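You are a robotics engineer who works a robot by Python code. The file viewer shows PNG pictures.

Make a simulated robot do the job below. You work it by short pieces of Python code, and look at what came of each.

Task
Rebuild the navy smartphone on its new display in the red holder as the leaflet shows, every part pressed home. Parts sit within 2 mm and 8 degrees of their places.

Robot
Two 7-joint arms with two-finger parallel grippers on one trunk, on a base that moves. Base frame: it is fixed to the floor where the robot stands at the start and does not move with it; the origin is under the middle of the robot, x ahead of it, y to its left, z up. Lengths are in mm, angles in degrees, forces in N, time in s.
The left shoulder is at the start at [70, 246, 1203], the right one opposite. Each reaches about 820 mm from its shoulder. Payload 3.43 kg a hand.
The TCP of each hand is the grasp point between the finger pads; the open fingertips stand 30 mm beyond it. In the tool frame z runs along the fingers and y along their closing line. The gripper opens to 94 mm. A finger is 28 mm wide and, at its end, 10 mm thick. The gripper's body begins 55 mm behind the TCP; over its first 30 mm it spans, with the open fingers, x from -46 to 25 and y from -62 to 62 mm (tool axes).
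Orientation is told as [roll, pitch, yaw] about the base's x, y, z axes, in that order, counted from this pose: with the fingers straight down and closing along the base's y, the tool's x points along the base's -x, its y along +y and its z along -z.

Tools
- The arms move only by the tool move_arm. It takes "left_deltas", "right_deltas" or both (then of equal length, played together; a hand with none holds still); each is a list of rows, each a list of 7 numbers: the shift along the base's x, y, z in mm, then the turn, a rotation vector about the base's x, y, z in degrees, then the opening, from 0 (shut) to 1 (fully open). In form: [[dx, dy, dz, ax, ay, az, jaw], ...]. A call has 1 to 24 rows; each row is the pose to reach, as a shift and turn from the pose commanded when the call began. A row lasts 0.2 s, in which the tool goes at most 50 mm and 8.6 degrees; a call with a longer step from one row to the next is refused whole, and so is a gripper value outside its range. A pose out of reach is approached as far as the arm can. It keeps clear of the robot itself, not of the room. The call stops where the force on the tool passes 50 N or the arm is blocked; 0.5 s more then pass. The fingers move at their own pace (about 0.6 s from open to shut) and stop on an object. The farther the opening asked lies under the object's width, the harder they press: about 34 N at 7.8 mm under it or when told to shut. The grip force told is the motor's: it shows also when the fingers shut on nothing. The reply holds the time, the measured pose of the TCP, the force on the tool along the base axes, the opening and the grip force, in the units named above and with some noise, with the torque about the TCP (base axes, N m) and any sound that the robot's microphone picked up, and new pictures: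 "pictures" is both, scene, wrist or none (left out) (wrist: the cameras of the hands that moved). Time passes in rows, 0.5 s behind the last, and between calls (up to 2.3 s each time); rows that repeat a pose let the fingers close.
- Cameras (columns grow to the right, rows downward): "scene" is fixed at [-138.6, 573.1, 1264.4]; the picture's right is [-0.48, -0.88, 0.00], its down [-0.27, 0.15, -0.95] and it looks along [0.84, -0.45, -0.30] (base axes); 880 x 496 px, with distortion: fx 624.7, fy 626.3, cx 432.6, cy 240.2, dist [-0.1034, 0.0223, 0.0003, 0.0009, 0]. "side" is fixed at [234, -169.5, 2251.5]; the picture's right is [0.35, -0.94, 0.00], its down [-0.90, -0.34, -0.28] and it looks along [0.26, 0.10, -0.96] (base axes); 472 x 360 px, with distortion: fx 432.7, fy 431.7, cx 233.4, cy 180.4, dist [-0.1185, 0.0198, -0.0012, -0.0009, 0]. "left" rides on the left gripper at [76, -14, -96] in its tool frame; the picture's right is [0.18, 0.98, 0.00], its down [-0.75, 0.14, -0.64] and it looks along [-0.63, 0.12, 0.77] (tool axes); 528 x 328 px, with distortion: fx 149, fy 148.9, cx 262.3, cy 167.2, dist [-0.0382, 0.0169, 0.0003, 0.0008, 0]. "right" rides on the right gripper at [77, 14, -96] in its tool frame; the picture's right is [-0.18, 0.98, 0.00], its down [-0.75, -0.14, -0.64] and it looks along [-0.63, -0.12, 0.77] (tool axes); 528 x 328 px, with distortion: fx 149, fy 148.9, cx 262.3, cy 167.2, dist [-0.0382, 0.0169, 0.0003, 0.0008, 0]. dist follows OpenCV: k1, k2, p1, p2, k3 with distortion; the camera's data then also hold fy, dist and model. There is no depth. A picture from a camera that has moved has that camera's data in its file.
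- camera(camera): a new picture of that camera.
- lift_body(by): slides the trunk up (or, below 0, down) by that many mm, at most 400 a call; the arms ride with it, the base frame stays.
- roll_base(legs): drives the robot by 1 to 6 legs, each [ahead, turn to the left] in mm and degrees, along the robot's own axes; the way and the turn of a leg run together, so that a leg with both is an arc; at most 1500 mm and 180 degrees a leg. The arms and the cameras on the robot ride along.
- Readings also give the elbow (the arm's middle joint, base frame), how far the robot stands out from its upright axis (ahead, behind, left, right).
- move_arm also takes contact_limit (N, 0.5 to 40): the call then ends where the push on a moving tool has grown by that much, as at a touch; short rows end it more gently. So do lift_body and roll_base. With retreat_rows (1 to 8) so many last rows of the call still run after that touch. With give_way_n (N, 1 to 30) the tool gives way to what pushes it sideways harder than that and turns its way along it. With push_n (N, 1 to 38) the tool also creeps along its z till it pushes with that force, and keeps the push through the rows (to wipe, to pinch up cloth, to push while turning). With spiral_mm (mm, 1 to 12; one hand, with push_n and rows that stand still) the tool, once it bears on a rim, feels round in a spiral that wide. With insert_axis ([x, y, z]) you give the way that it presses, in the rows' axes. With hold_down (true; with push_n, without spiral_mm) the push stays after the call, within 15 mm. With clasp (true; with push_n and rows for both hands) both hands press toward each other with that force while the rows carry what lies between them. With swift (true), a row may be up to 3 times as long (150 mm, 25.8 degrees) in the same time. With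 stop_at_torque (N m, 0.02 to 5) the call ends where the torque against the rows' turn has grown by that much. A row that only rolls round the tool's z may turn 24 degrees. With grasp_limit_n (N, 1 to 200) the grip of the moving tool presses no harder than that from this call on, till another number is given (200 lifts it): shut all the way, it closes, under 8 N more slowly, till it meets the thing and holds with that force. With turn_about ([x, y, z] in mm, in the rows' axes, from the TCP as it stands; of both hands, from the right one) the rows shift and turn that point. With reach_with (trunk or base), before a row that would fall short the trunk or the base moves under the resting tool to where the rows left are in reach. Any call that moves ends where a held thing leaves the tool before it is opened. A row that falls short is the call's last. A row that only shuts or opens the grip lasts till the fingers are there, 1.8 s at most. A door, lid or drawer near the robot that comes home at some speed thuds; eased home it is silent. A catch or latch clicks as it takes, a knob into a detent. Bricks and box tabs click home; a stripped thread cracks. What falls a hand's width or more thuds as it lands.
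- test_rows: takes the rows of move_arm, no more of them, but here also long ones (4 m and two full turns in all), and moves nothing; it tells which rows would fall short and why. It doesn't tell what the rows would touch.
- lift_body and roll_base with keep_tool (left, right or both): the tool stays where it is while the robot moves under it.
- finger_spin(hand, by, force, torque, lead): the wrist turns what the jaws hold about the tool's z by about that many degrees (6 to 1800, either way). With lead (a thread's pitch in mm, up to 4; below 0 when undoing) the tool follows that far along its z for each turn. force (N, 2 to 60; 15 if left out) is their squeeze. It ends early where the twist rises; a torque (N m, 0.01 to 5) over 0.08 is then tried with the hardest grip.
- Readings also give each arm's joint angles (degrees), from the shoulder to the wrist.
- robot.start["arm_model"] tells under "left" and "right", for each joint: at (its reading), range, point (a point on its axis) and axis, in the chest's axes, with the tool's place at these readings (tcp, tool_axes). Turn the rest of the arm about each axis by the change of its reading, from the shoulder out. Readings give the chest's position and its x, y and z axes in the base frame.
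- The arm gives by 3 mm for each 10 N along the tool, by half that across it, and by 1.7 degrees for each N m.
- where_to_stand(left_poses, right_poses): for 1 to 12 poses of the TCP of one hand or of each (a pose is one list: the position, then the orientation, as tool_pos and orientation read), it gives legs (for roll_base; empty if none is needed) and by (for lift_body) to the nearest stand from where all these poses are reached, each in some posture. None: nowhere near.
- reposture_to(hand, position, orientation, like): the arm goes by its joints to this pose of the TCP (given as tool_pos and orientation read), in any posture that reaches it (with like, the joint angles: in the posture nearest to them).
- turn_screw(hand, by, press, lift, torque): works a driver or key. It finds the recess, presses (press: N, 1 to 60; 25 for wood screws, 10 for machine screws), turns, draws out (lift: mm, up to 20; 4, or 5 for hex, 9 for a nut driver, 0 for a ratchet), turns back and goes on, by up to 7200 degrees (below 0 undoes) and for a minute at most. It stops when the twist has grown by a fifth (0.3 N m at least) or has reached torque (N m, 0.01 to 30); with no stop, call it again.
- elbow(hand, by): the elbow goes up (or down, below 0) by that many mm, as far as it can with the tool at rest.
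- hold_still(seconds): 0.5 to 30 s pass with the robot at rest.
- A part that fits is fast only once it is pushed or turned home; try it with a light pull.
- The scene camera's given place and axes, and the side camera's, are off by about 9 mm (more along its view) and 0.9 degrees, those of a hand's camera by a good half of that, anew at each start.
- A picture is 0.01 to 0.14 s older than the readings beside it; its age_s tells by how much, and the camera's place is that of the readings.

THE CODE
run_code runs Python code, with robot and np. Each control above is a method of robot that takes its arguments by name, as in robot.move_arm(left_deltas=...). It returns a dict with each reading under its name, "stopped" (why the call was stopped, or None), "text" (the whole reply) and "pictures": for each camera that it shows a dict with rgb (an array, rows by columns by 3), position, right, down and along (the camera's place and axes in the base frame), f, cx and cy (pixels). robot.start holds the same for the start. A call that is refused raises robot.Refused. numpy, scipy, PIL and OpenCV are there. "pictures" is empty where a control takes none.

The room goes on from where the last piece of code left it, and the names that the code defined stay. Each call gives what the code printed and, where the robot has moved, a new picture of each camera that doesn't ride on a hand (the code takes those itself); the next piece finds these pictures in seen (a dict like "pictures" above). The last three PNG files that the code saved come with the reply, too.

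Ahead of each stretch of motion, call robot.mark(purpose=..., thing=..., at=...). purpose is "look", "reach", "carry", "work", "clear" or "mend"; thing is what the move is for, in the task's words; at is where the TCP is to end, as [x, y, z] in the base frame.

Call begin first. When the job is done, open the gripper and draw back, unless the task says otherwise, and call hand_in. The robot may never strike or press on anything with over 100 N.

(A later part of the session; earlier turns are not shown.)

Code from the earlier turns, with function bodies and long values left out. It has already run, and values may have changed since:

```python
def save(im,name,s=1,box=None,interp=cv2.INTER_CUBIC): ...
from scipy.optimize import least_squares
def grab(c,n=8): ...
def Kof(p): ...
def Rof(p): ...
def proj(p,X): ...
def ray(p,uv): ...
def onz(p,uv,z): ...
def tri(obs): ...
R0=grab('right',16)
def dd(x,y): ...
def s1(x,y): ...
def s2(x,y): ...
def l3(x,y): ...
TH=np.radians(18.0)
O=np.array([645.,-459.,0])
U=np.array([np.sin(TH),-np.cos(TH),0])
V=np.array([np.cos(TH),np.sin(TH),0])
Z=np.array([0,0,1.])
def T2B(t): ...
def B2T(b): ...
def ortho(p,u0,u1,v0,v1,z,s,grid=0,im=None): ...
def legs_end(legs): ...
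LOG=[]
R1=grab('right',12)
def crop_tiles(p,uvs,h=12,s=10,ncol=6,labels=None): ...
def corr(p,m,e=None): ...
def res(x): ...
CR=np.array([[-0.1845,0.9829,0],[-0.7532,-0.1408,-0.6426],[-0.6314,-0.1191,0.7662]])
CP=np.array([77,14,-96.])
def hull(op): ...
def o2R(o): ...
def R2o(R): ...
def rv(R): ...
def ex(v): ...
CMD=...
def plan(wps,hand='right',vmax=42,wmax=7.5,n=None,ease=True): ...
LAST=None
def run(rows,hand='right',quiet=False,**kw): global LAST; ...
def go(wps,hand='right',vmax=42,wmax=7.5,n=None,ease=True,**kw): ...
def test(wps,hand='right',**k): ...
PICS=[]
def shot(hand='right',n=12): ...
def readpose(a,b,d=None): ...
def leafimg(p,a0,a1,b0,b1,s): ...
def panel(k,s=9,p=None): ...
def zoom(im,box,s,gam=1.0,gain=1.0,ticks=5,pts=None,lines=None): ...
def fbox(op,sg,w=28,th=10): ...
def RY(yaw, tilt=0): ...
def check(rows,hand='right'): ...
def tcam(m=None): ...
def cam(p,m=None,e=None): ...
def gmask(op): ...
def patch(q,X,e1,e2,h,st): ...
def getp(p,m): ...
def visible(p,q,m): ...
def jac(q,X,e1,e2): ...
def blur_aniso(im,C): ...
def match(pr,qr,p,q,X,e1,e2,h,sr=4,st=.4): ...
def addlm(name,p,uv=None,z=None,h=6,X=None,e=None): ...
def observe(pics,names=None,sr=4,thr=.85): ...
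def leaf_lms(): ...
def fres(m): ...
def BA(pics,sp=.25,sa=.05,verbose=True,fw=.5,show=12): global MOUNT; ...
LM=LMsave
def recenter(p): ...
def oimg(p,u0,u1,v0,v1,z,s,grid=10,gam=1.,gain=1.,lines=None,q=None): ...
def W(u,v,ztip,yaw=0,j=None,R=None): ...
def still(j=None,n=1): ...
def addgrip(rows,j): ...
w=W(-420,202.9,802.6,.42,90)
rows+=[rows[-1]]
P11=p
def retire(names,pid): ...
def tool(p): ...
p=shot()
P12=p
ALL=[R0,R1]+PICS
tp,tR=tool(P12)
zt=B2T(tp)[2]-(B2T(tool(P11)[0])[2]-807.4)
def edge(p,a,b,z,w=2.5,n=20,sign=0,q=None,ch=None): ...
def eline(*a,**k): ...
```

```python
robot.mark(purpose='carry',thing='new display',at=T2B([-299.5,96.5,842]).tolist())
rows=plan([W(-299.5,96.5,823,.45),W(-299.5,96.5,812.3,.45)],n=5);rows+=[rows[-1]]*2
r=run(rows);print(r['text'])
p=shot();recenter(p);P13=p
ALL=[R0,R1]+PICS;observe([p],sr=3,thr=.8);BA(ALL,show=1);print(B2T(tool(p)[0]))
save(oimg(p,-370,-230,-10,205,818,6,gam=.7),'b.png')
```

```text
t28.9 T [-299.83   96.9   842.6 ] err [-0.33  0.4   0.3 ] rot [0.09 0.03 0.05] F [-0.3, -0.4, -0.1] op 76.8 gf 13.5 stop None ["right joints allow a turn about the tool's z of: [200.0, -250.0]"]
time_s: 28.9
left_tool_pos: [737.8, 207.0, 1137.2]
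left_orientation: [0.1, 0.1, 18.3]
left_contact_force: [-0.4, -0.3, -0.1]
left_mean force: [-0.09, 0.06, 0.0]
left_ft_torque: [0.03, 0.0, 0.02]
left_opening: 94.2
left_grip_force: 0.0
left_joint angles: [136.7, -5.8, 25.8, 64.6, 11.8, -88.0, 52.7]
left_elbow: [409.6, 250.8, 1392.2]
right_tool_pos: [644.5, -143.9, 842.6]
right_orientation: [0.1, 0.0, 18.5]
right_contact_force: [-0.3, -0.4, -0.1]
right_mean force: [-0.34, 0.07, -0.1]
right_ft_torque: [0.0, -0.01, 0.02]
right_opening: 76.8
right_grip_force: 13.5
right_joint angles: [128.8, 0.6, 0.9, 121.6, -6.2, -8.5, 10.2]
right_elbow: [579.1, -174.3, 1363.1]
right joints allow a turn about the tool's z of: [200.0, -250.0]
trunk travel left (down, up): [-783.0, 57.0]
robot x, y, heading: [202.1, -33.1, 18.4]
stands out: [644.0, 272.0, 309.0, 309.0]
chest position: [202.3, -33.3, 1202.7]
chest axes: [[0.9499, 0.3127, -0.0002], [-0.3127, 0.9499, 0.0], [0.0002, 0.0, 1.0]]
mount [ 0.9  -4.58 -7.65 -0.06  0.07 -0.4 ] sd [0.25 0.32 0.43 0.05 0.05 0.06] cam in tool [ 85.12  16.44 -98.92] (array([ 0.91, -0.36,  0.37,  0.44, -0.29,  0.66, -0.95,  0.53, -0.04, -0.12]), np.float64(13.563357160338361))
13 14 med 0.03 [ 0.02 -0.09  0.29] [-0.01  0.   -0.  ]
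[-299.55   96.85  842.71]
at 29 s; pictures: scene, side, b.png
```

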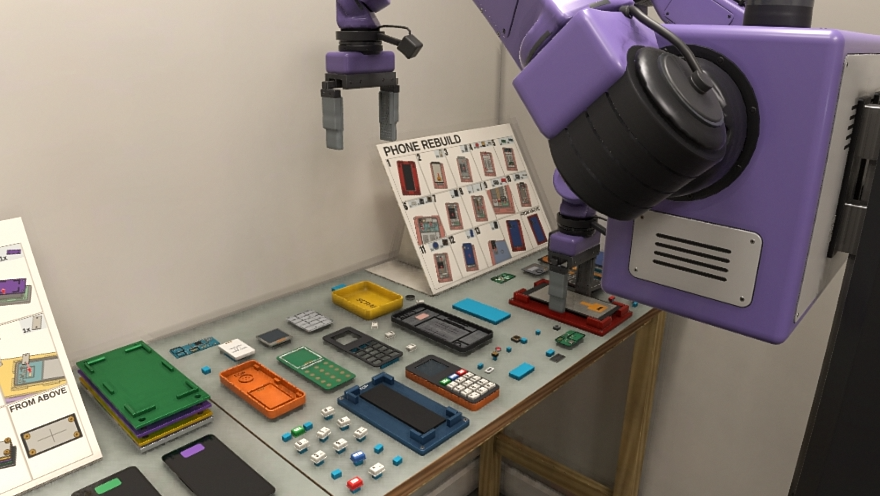

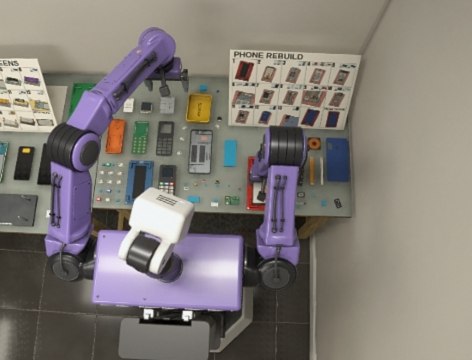

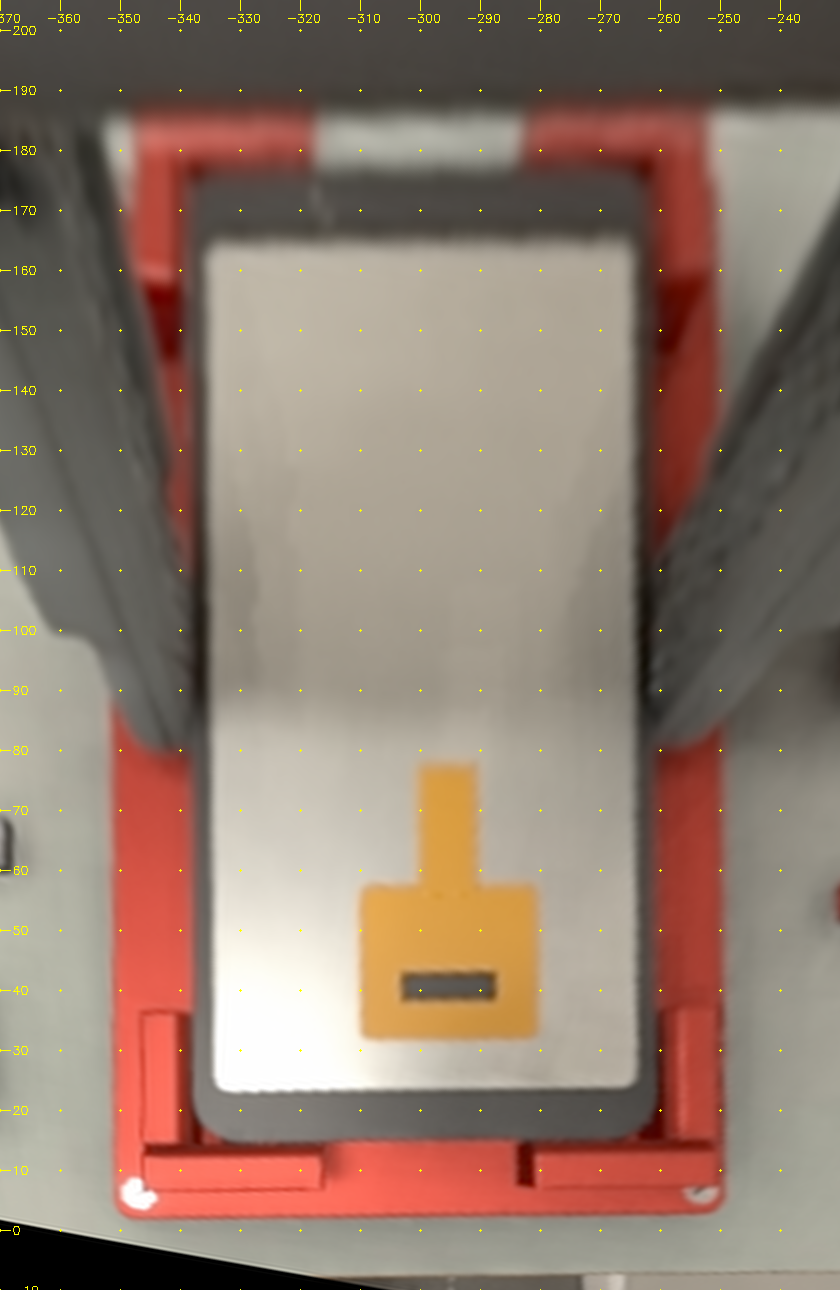

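```python
def run(rows,hand='right',quiet=False,**kw):
    global LAST
    r=robot.move_arm(**{hand+'_deltas':rows},**kw);c=CMD[hand];LAST=r
    mp=np.array(r[hand+'_tool_pos']);mR=o2R(r[hand+'_orientation'])
    tp=c['p']+np.array(rows[-1][:3]);tR=ex(rows[-1][3:6])@c['R']
    special=any(k in kw for k in('push_n','give_way_n','reach_with'))
    if r['stopped'] or special: c['p']=mp.copy();c['R']=mR if (r['stopped'] and np.linalg.norm(rows[-1][3:6])>.5) else tR
    else: c['p']=tp;c['R']=tR
    c['j']=rows[-1][6]
    LOG.append(dict(hand=hand,rows=rows,kw=kw,r={k:v for k,v in r.items() if k!='pictures'},cp=c['p'].copy(),cR=c['R'].copy()))
    if not quiet:
        known=('time_s','left_','right_','trunk travel','robot x','stands out','chest ','right joints','left joints')
        extra=[l for l in r['text'].split('\n') if not l.startswith(known)]
        F=np.array(r.get(hand+'_mean force',r[hand+'_contact_force']));Tq=np.array(r[hand+'_ft_torque'])
        print('t%.1f'%r['time_s'],'tip',B2T(mp+mR@[0,0,30]),'err',B2T(mp)-B2T(tp),'rot',rv(mR@tR.T),'F',B2T(O+F),'Tq',B2T(O+Tq),'op',r[hand+'_opening'],'gf',r[hand+'_grip_force'],'stop',r['stopped'],extra)
    return r
def down(dz,n=2,hold=2,du=0,dv=0,hand='right',**kw):
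    d=U*du+V*dv-Z*dz;j=CMD[hand]['j']
    rows=[[*map(float,d*(i+1)/n),0,0,0,j] for i in range(n)];return run(rows+[rows[-1]]*hold,hand,**kw)
robot.mark(purpose='work',thing='new display',at=T2B([-299.5,96.6,839.3]).tolist())
r=down(3,dv=.2)
```

```text
t29.8 tip [-300.23   97.11  811.1 ] err [-0.68  0.41  1.8 ] rot [0.09 0.03 0.05] F [-0.31 -0.43 -0.65] Tq [0.   0.01 0.01] op 76.8 gf 13.0 stop None []
at 30 s; pictures: scene, side
```

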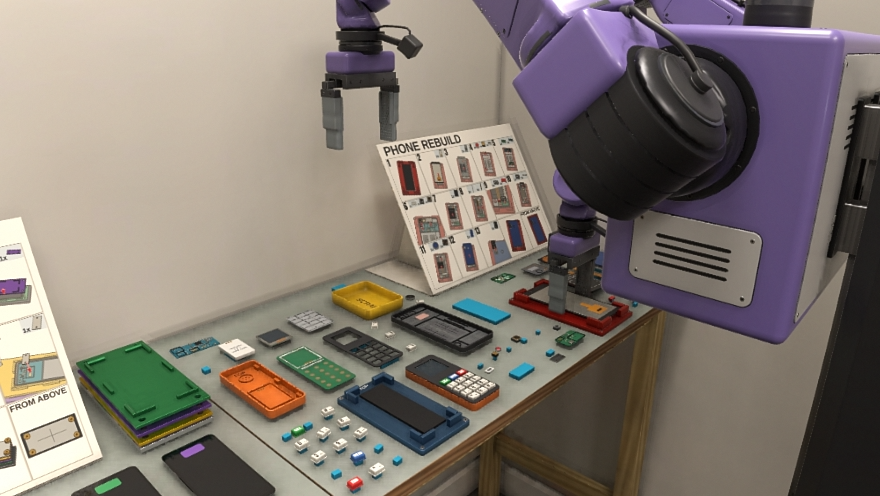

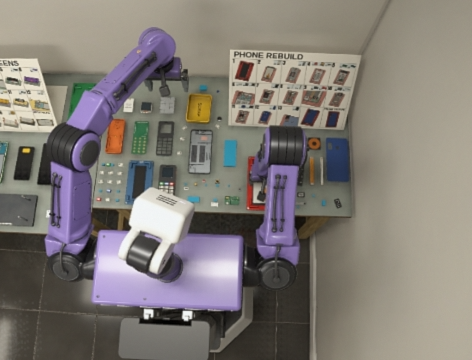

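```python
def loc(p,sr=3,thr=.8,verbose=True):
    """localise one picture on the landmarks"""
    recenter(p)
    for it in range(2):
        observe([p],sr=sr,thr=thr)
        o=[(l['X'],l['obs'][id(p)][1],n) for n,l in LM.items() if id(p) in l['obs'] and len(l['obs'])>=3]
        if len(o)<3: break
        X=np.array([a[0] for a in o]);uv=np.array([a[1] for a in o]);s=p.get('sig',.4)
        f=lambda e:np.r_[((proj(cam(p,None,e),X)-uv)/.15).ravel(),e[:3]/(s*1.3),e[3:]/.07]
        so=least_squares(f,p.get('e',np.zeros(6)),loss='soft_l1');p['e']=so.x
    tp,tR=tool(p)
    if verbose: print('pic',p['id'],'n',len(o),'tip',B2T(tp+tR@[0,0,30]),'vs cmd',B2T(tp)-B2T(p.get('cp0',p['cp'])),'yaw %.2f'%(R2o(tR)[2]-np.degrees(TH)),'res %.2f'%(np.median(abs(so.fun[:-6]))*.15 if len(o)>=3 else -1))
    return p
def look(**k): return loc(shot(),**k)
p=look()
save(oimg(p,-370,-230,-10,205,814.5,6,gam=.7),'b.png')
sc=grab('scene',8);save(zoom(sc['rgb'],(500,260,640,345),10,.7,1.2),'c.png')
```

```text
pic 14 n 13 tip [-299.36   97.23  810.21] vs cmd [0.13 0.53 0.91] yaw 0.44 res 0.03
at 30 s; pictures: b.png, c.png
```

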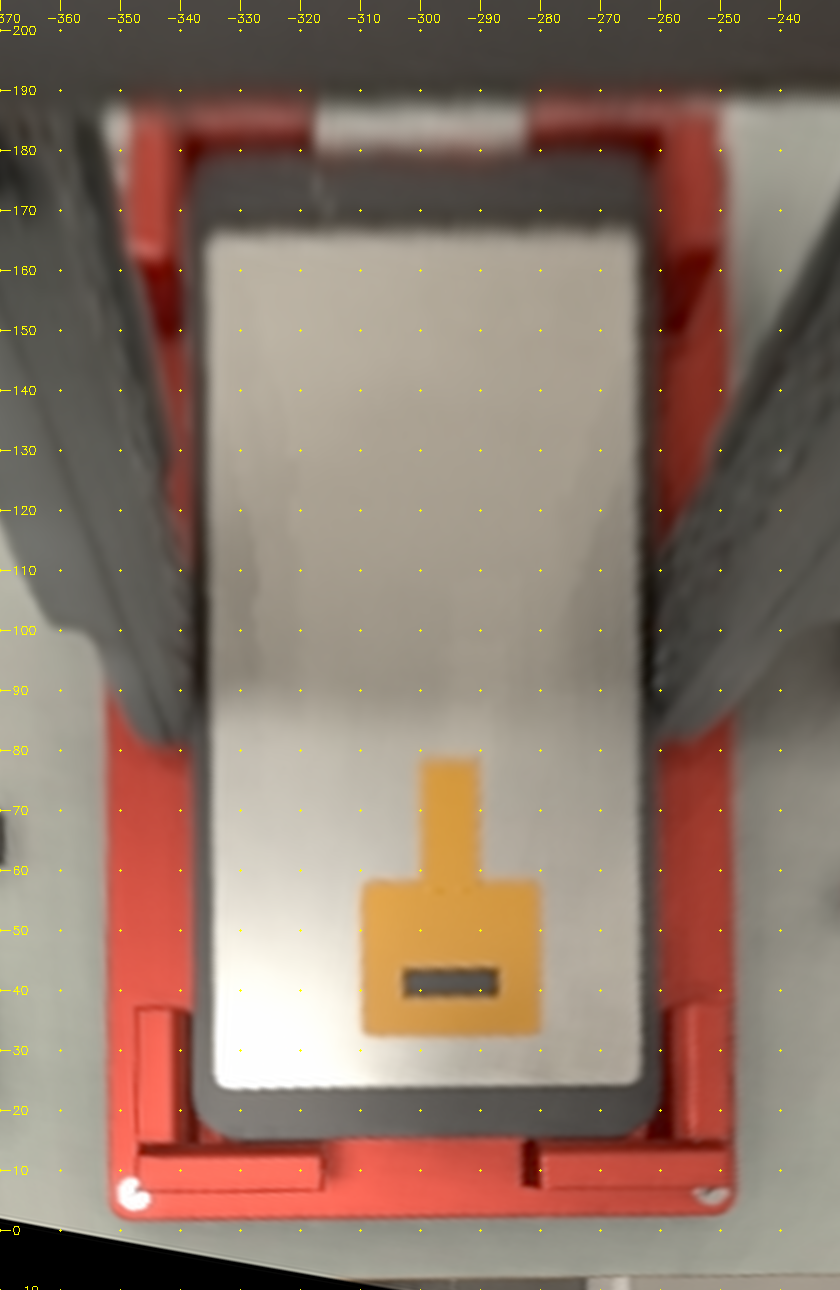

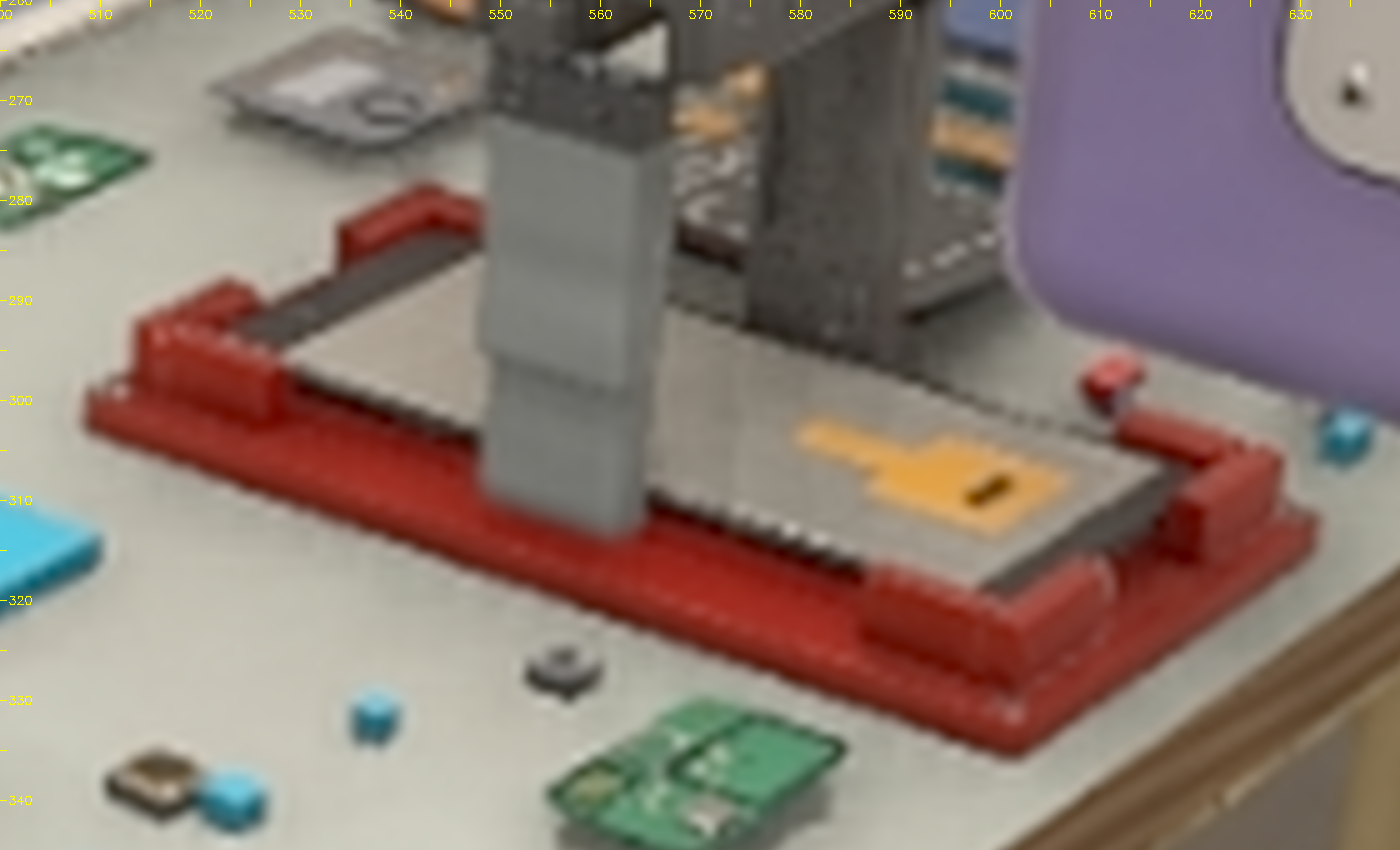

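```python
r=down(3);p=look()
```

```text
t30.7 tip [-300.65   95.85  810.6 ] err [-1.3  -0.86  4.3 ] rot [-0.28 -0.09 -0.05] F [ 0.43 -0.24  7.81] Tq [-0.06 -0.15 -0.03] op 76.8 gf 13.3 stop None []
pic 15 n 13 tip [-299.32   97.18  809.47] vs cmd [0.05 0.5  3.17] yaw 0.43 res 0.03
at 31 s; pictures: scene, side
```

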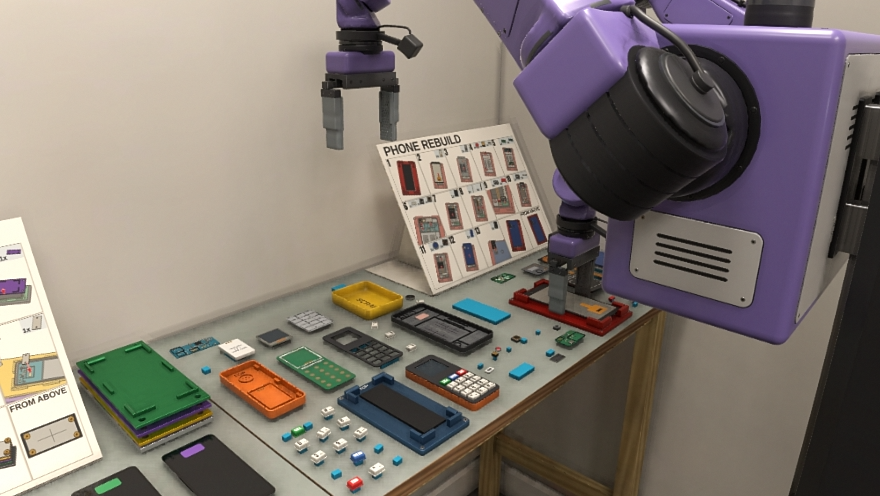

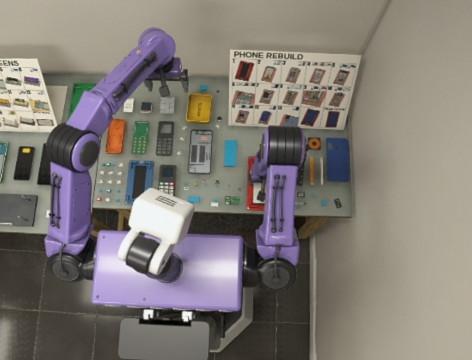

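```python
r=down(2.5);p=look();print(r['text'][-400:])
```

```text
t31.6 tip [-300.65   95.9   810.5 ] err [-1.3  -0.86  6.7 ] rot [-0.25 -0.19 -0.05] F [ 0.51 -1.02 13.44] Tq [-0.03 -0.1   0.  ] op 76.8 gf 13.1 stop None []
pic 16 n 13 tip [-299.32   97.24  809.28] vs cmd [0.07 0.55 5.48] yaw 0.44 res 0.03
27.9, 0.3, 0.8, 120.9, -6.2, -8.2, 10.2]
right_elbow: [579.6, -168.2, 1357.3]
right joints allow a turn about the tool's z of: [210.0, -250.0]
trunk travel left (down, up): [-783.0, 57.0]
robot x, y, heading: [202.1, -33.1, 18.4]
stands out: [642.0, 272.0, 309.0, 309.0]
chest position: [200.1, -33.9, 1202.6]
chest axes: [[0.9499, 0.3127, 0.0011], [-0.3127, 0.9499, -0.0006], [-0.0013, 0.0002, 1.0]]
at 32 s; pictures: scene, side
```

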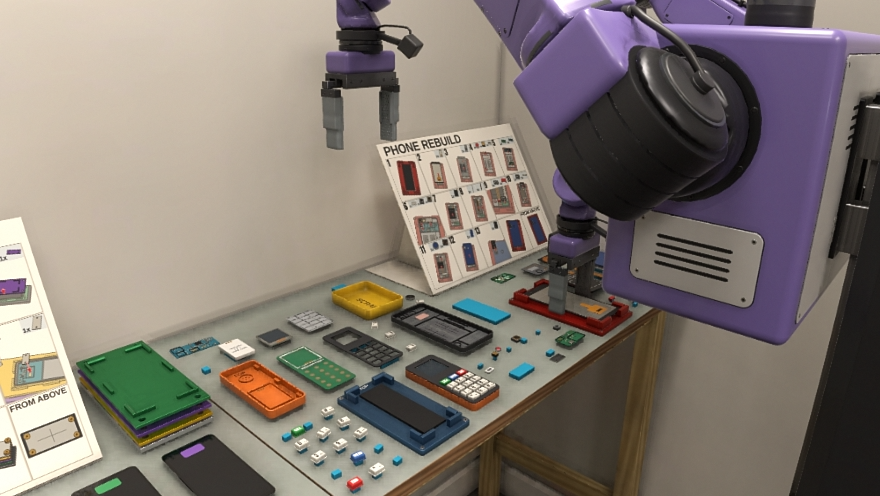

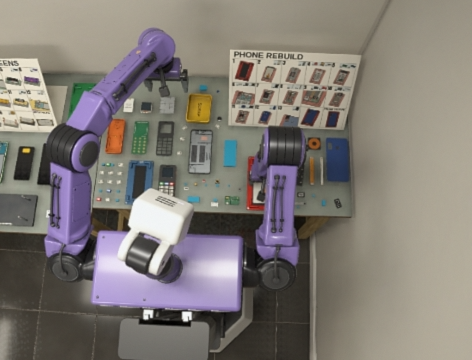

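```python
def here(hand='right'):
    c=CMD[hand];return B2T(c['p']+c['R']@[0,0,30.])
def seq(*parts,hand='right'):
    """chain of plan pieces -> rows from the present command; each part is (wps, kwargs) or ('grip',mm) or ('hold',n)"""
    c=CMD[hand];keep=dict(c);p0,R0_=c['p'].copy(),c['R'].copy();rows=[]
    for a in parts:
        if a[0]=='grip': c['j']=a[1]/94;rr=[[0,0,0,0,0,0,c['j']]]
        elif a[0]=='hold': rr=[[0,0,0,0,0,0,c['j']]]*a[1]
        else: rr=plan(a[0],hand,**(a[1] if len(a)>1 else {}))
        for q in rr: rows.append([float(x) for x in(*(c['p']+q[:3]-p0),*rv(ex(q[3:6])@c['R']@R0_.T),q[6])])
        c['p']=c['p']+rr[-1][:3];c['R']=ex(rr[-1][3:6])@c['R'];c['j']=rr[-1][6]
    c.update(keep);return rows
def reach(rows,hand='right'):
    t=robot.test_rows(**{hand+'_deltas':rows})['text'];print(len(rows),t);return t.startswith('every')
h=here()
robot.mark(purpose='clear',thing='new display',at=T2B([h[0],h[1],865]).tolist())
r=run(seq(([W(h[0],h[1],808.8,.45)],dict(n=1)),('grip',90),([W(h[0],h[1],830,.45)],dict(n=1))))
rows=plan([W(-330,110,845,.4,94),W(-500,190,845,.4),W(-526,203,832,.4)]);check(rows)
if reach(rows):
    robot.mark(purpose='reach',thing='mid-frame',at=T2B([-526,203,862]).tolist())
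    r=run(rows);print(r['right_joint angles']);p=look();P17=p
    save(p['rgb'],'r.png',3);save(oimg(p,-580,-470,110,300,807,7,gam=.8),'a.png')
```

```text
t33.0 tip [-300.02   95.82  830.8 ] err [-0.42 -0.72  0.8 ] rot [ 0.09  0.35 -0.05] F [-0.41 -0.29  0.6 ] Tq [ 0.05 -0.01  0.  ] op 89.7 gf 0.1 stop None []
rows 8 leaflet gap 130 minz 832 maxu -253 maxv 267
8 every row is in reach
t35.1 tip [-525.94  201.89  833.6 ] err [-0.04 -1.06  1.6 ] rot [-0.22  0.03 -0.1 ] F [-0.41  0.34  0.1 ] Tq [0.01 0.02 0.01] op 93.7 gf 0.1 stop None []
[119.0, -17.7, 21.0, 84.3, -7.6, -40.9, 50.8]
pic 17 n 24 tip [-525.63  201.63  832.61] vs cmd [ 0.25 -1.37  0.61] yaw 0.34 res 0.08
at 35 s; pictures: scene, side, r.png, a.png
```

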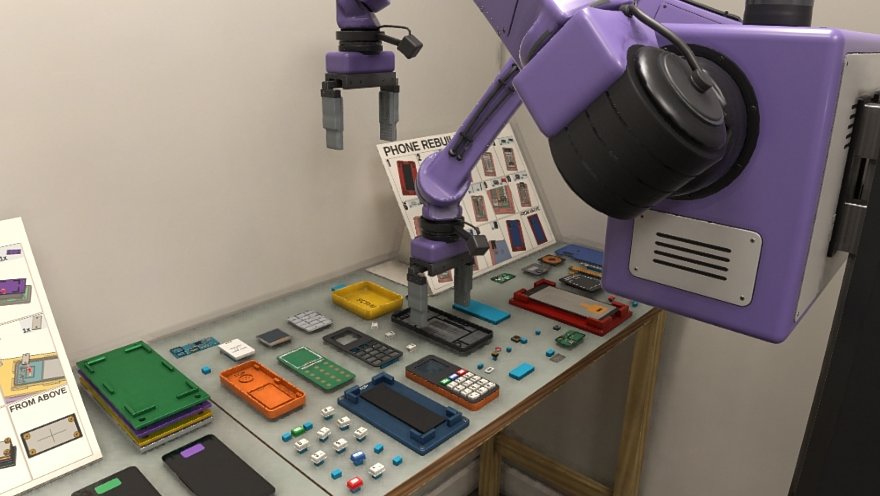

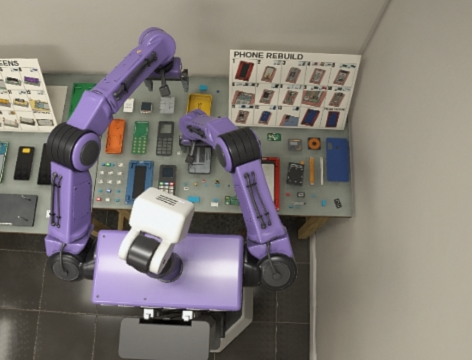

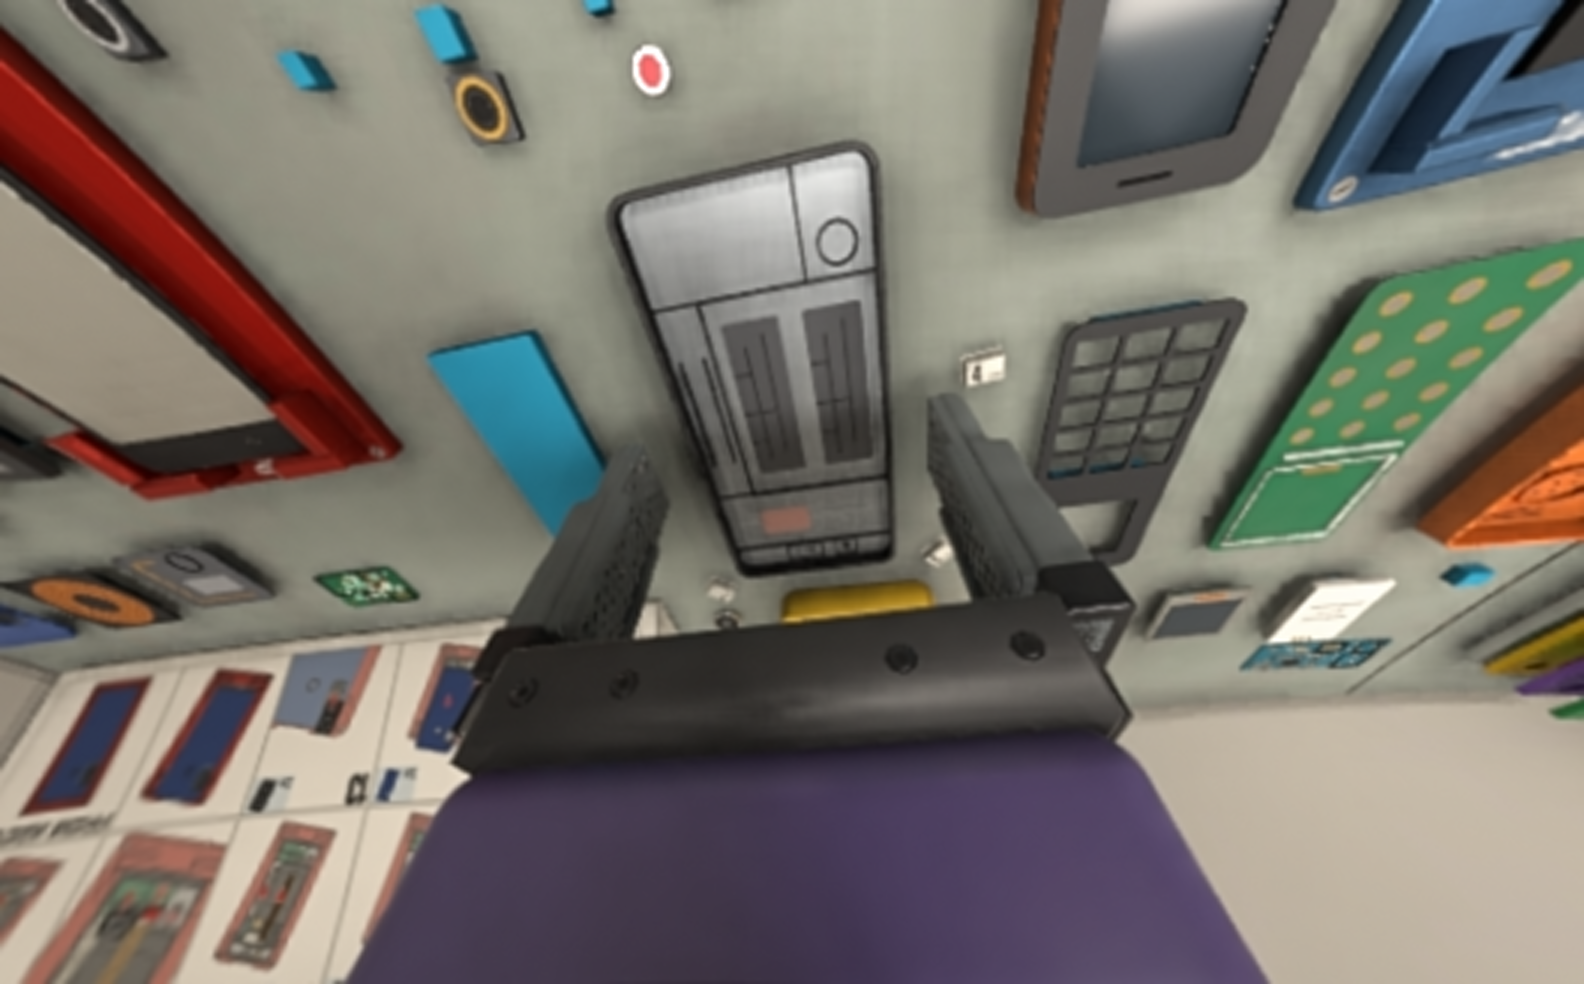

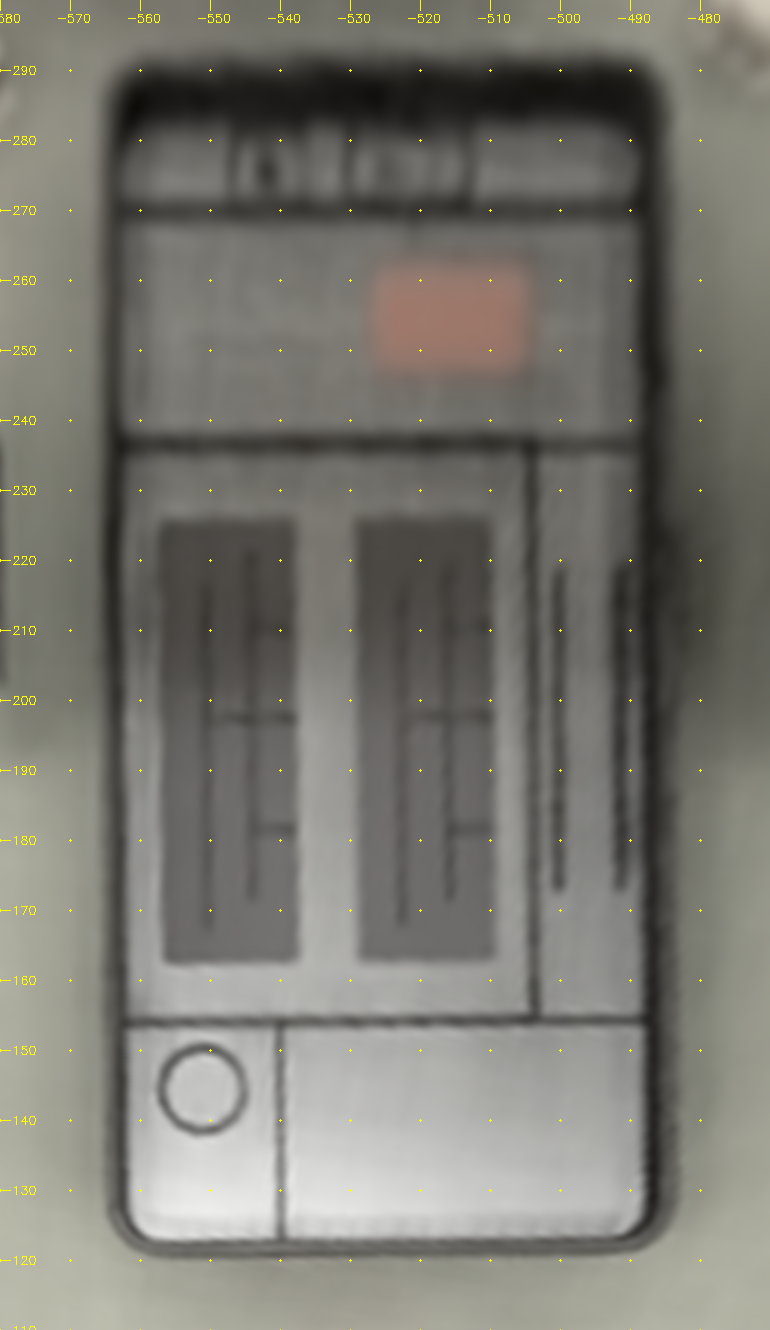

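```python
for n,uv,z,h in[('motorT',(650,70),801,6),('cam1b',(482,107),803,7),('key4',(985,370),806,7),('slit',(1145,179),815,9),('fpad',(1305,460),805,12),('scrB',(1343,190),806,5)]:
    addlm(n,P17,l3(*uv),z,h)
LM.pop('motor')
ALL=[R0,R1]+PICS;observe(ALL,sr=3,thr=.8);BA(ALL,show=8)
w=W(-525,203.3,806.0,.4,88)
robot.mark(purpose='reach',thing='mid-frame',at=w[0].tolist())
r=run(seq(([w],dict(n=3)),('hold',1),('grip',0)),grasp_limit_n=25)
p=look();P18=p
save(oimg(p,-580,-470,110,300,806.7,7,gam=.8),'a.png')
```

```text
mount [ 0.88 -4.62 -7.85 -0.05  0.03 -0.35] sd [0.24 0.32 0.42 0.04 0.04 0.05] cam in tool [ 85.28  16.45 -99.04] (array([ 1.06, -0.28,  0.57,  0.61, -0.25,  0.66, -0.88,  0.56,  0.04, -0.08]), np.float64(13.646325540533825))
10 22 med 0.06 [ 0.16 -0.23  0.72] [-0.04 -0.06  0.23]
11 9 med 0.05 [-0.62 -0.34 -0.51] [0.07 0.08 0.03]
12 17 med 0.03 [-0.22  0.52 -0.59] [ 0.1  -0.01 -0.01]
13 14 med 0.03 [-0.31 -0.11 -0.12] [ 0.03  0.01 -0.  ]
14 13 med 0.02 [-0.02 -0.15 -0.07] [ 0.04  0.01 -0.01]
15 13 med 0.02 [0.44 0.11 0.26] [-0.16 -0.01 -0.01]
16 13 med 0.02 [0.46 0.19 1.17] [-0.1  -0.01  0.  ]
17 26 med 0.05 [ 0.05 -1.18  0.43] [-0.19 -0.02 -0.02]
t37.3 tip [-525.44  203.41  807.6 ] err [-0.55  0.16  1.6 ] rot [-0.22  0.03 -0.1 ] F [-0.12  0.01  0.16] Tq [ 0.02 -0.01 -0.02] op 77.4 gf 20.0 stop None []
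pic 18 n 21 tip [-525.73  202.86  806.66] vs cmd [-0.85 -0.44  0.66] yaw 0.42 res 0.07
at 37 s; pictures: scene, side, a.png
```

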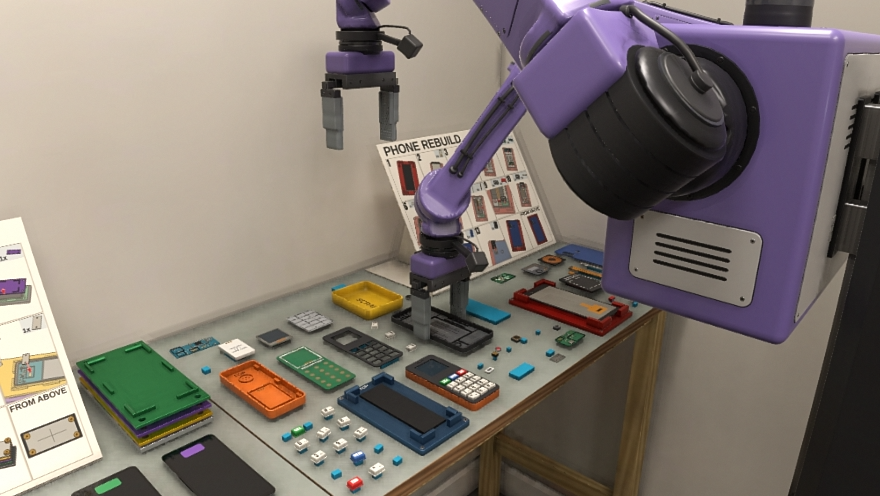

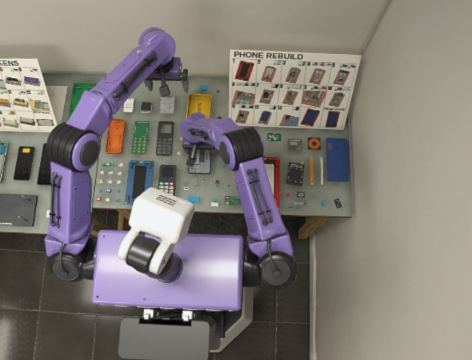

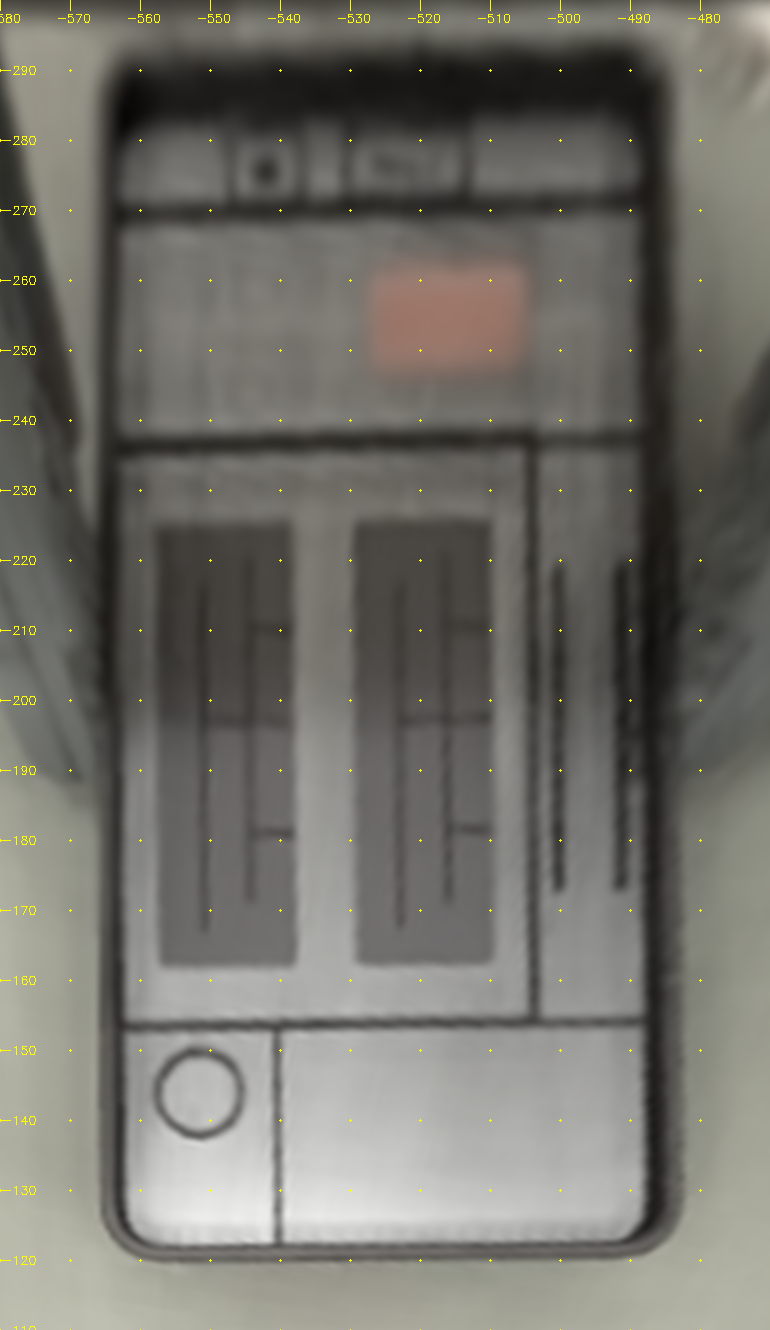

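```python
def recenter(p):
    if 'mp' in p and 'cp1' not in p:
        p.setdefault('cp0',p['cp'].copy());p['cp1']=1
        tp,tR=tool(p);had='e' in p
        Rc=Rof(p).T@CR;Rm=ex(rv(Rc@p['mR'].T)/2)@p['mR']
        m=(p['mp']+p['position']-Rm@CP)/2;w=.35 if np.linalg.norm(m-p['cp0'])<2.2 else 0
        p['cp']=w*p['cp0']+(1-w)*m;p['cR']=Rm;p['sig']=.42 if w else .55
        p['e']=np.r_[tp-p['cp'],rv(tR@Rm.T)] if had else np.zeros(6)
for q in PICS: recenter(q)
retire(['ring','tapeA','tapeB','pink'],17)
for n in['ring','tapeA','tapeB','pink']: LM[n]['obs'].pop(id(P18),None)
ALL=[R0,R1]+PICS;BA(ALL,show=10)
robot.mark(purpose='carry',thing='mid-frame',at=T2B([-299.5,97.6,858]).tolist())
r=go([W(-525,202,825,.4),W(-495,188,840,.4),W(-320,107,840,.45),W(-299.5,97.4,827,.45)],vmax=36)
p=look();P19=p
zf=B2T(tool(p)[0])[2]-(B2T(tool(P18)[0])[2]-806.7);print(zf)
save(np.hstack([oimg(p,-360,-240,-5,195,zf,6.5,gam=.8),oimg(p,-360,-240,-5,195,zf+6.4,6.5,gam=.8)]),'a.png')
```

```text
mount [ 0.95 -4.49 -7.77 -0.02  0.02 -0.3 ] sd [0.25 0.32 0.43 0.04 0.04 0.05] cam in tool [ 85.11  16.49 -99.06] (array([ 1.  , -0.24,  0.49,  0.55, -0.31,  0.6 , -0.92,  0.52, -0.02, -0.09]), np.float64(13.577808251485331))
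9 25 med 0.03 [-0.05  0.53  0.59] [-0.02  0.02 -0.02]
10 22 med 0.04 [ 0.21 -0.17  0.72] [0.04 0.02 0.02]
11 9 med 0.07 [-0.84 -0.96 -0.86] [0.03 0.04 0.01]
12 17 med 0.04 [ 0.02  0.65 -0.33] [-0.01 -0.   -0.06]
13 14 med 0.02 [-0.14  0.03  0.21] [-0.03 -0.   -0.03]
14 13 med 0.02 [ 0.13 -0.    0.22] [-0.02 -0.   -0.03]
15 13 med 0.02 [ 0.42  0.06 -1.  ] [ 0.01 -0.    0.04]
16 13 med 0.02 [ 0.38  0.04 -1.03] [0.03 0.   0.05]
17 27 med 0.05 [ 0.18 -0.8   0.42] [-0.02 -0.01  0.  ]
18 21 med 0.03 [-0.64 -0.35  0.23] [-0.03 -0.04  0.04]
t39.6 tip [-297.46   98.37  827.5 ] err [1.93 0.97 0.5 ] rot [-0.19 -0.06  0.05] F [-0.89  0.18  0.8 ] Tq [-0.01 -0.02 -0.02] op 77.4 gf 20.4 stop None []
pic 19 n 15 tip [-298.5    98.61  826.94] vs cmd [ 0.91  1.22 -0.06] yaw 0.47 res 0.05
826.7810423913913
at 40 s; pictures: scene, side, a.png
```

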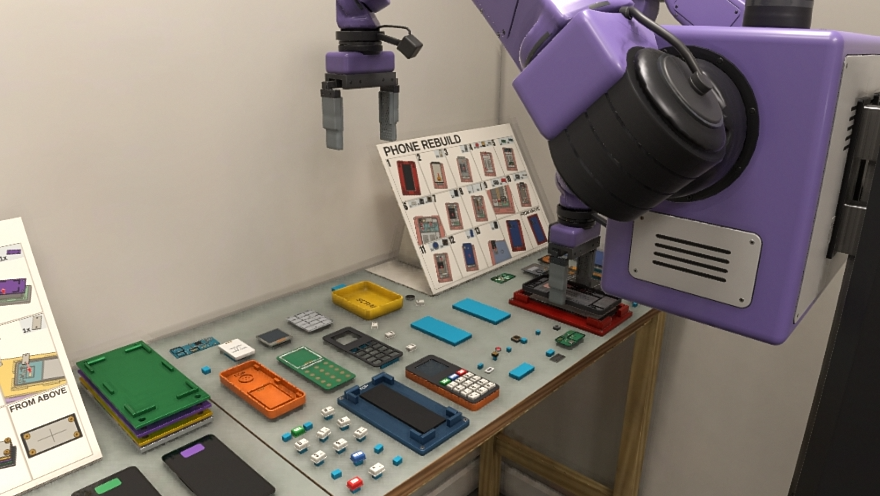

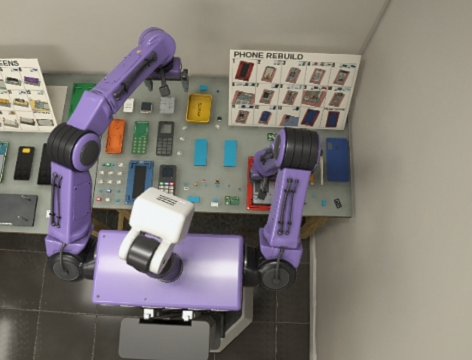

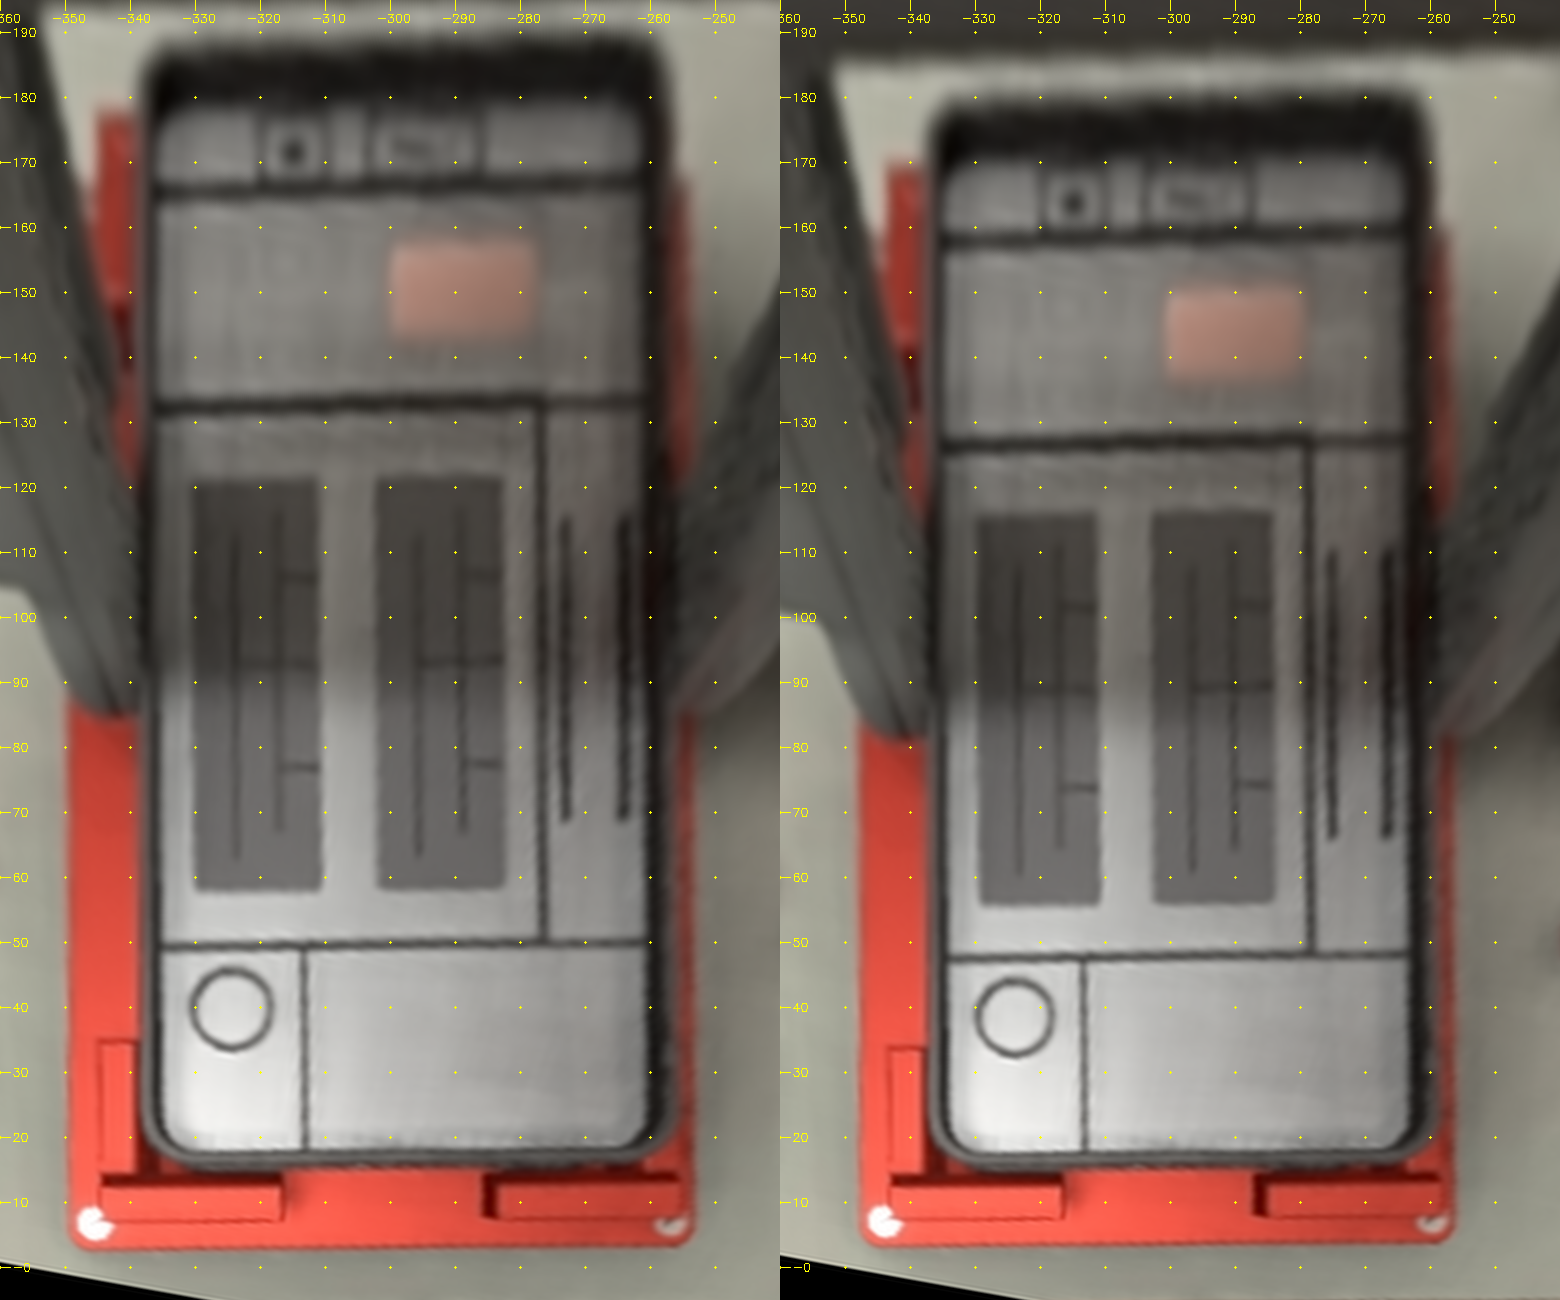

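```python
r=run(seq(([W(-300.1,96.8,817.2,.45)],dict(n=3)),('hold',2)))
p=look()
zf=B2T(tool(p)[0])[2]-(B2T(tool(P18)[0])[2]-806.7);print(zf)
save(oimg(p,-360,-240,-5,195,zf+6.4,6.5,gam=.8),'a.png')
```

```text
t40.7 tip [-299.07   97.16  818.7 ] err [0.93 0.51 1.5 ] rot [-0.28  0.22 -0.05] F [0.33 1.8  2.14] Tq [-0.23  0.11  0.  ] op 77.4 gf 20.4 stop None []
pic 20 n 14 tip [-299.89   97.51  818.17] vs cmd [0.16 0.9  0.96] yaw 0.36 res 0.03
818.0037055123727
at 41 s; pictures: scene, side, a.png
```

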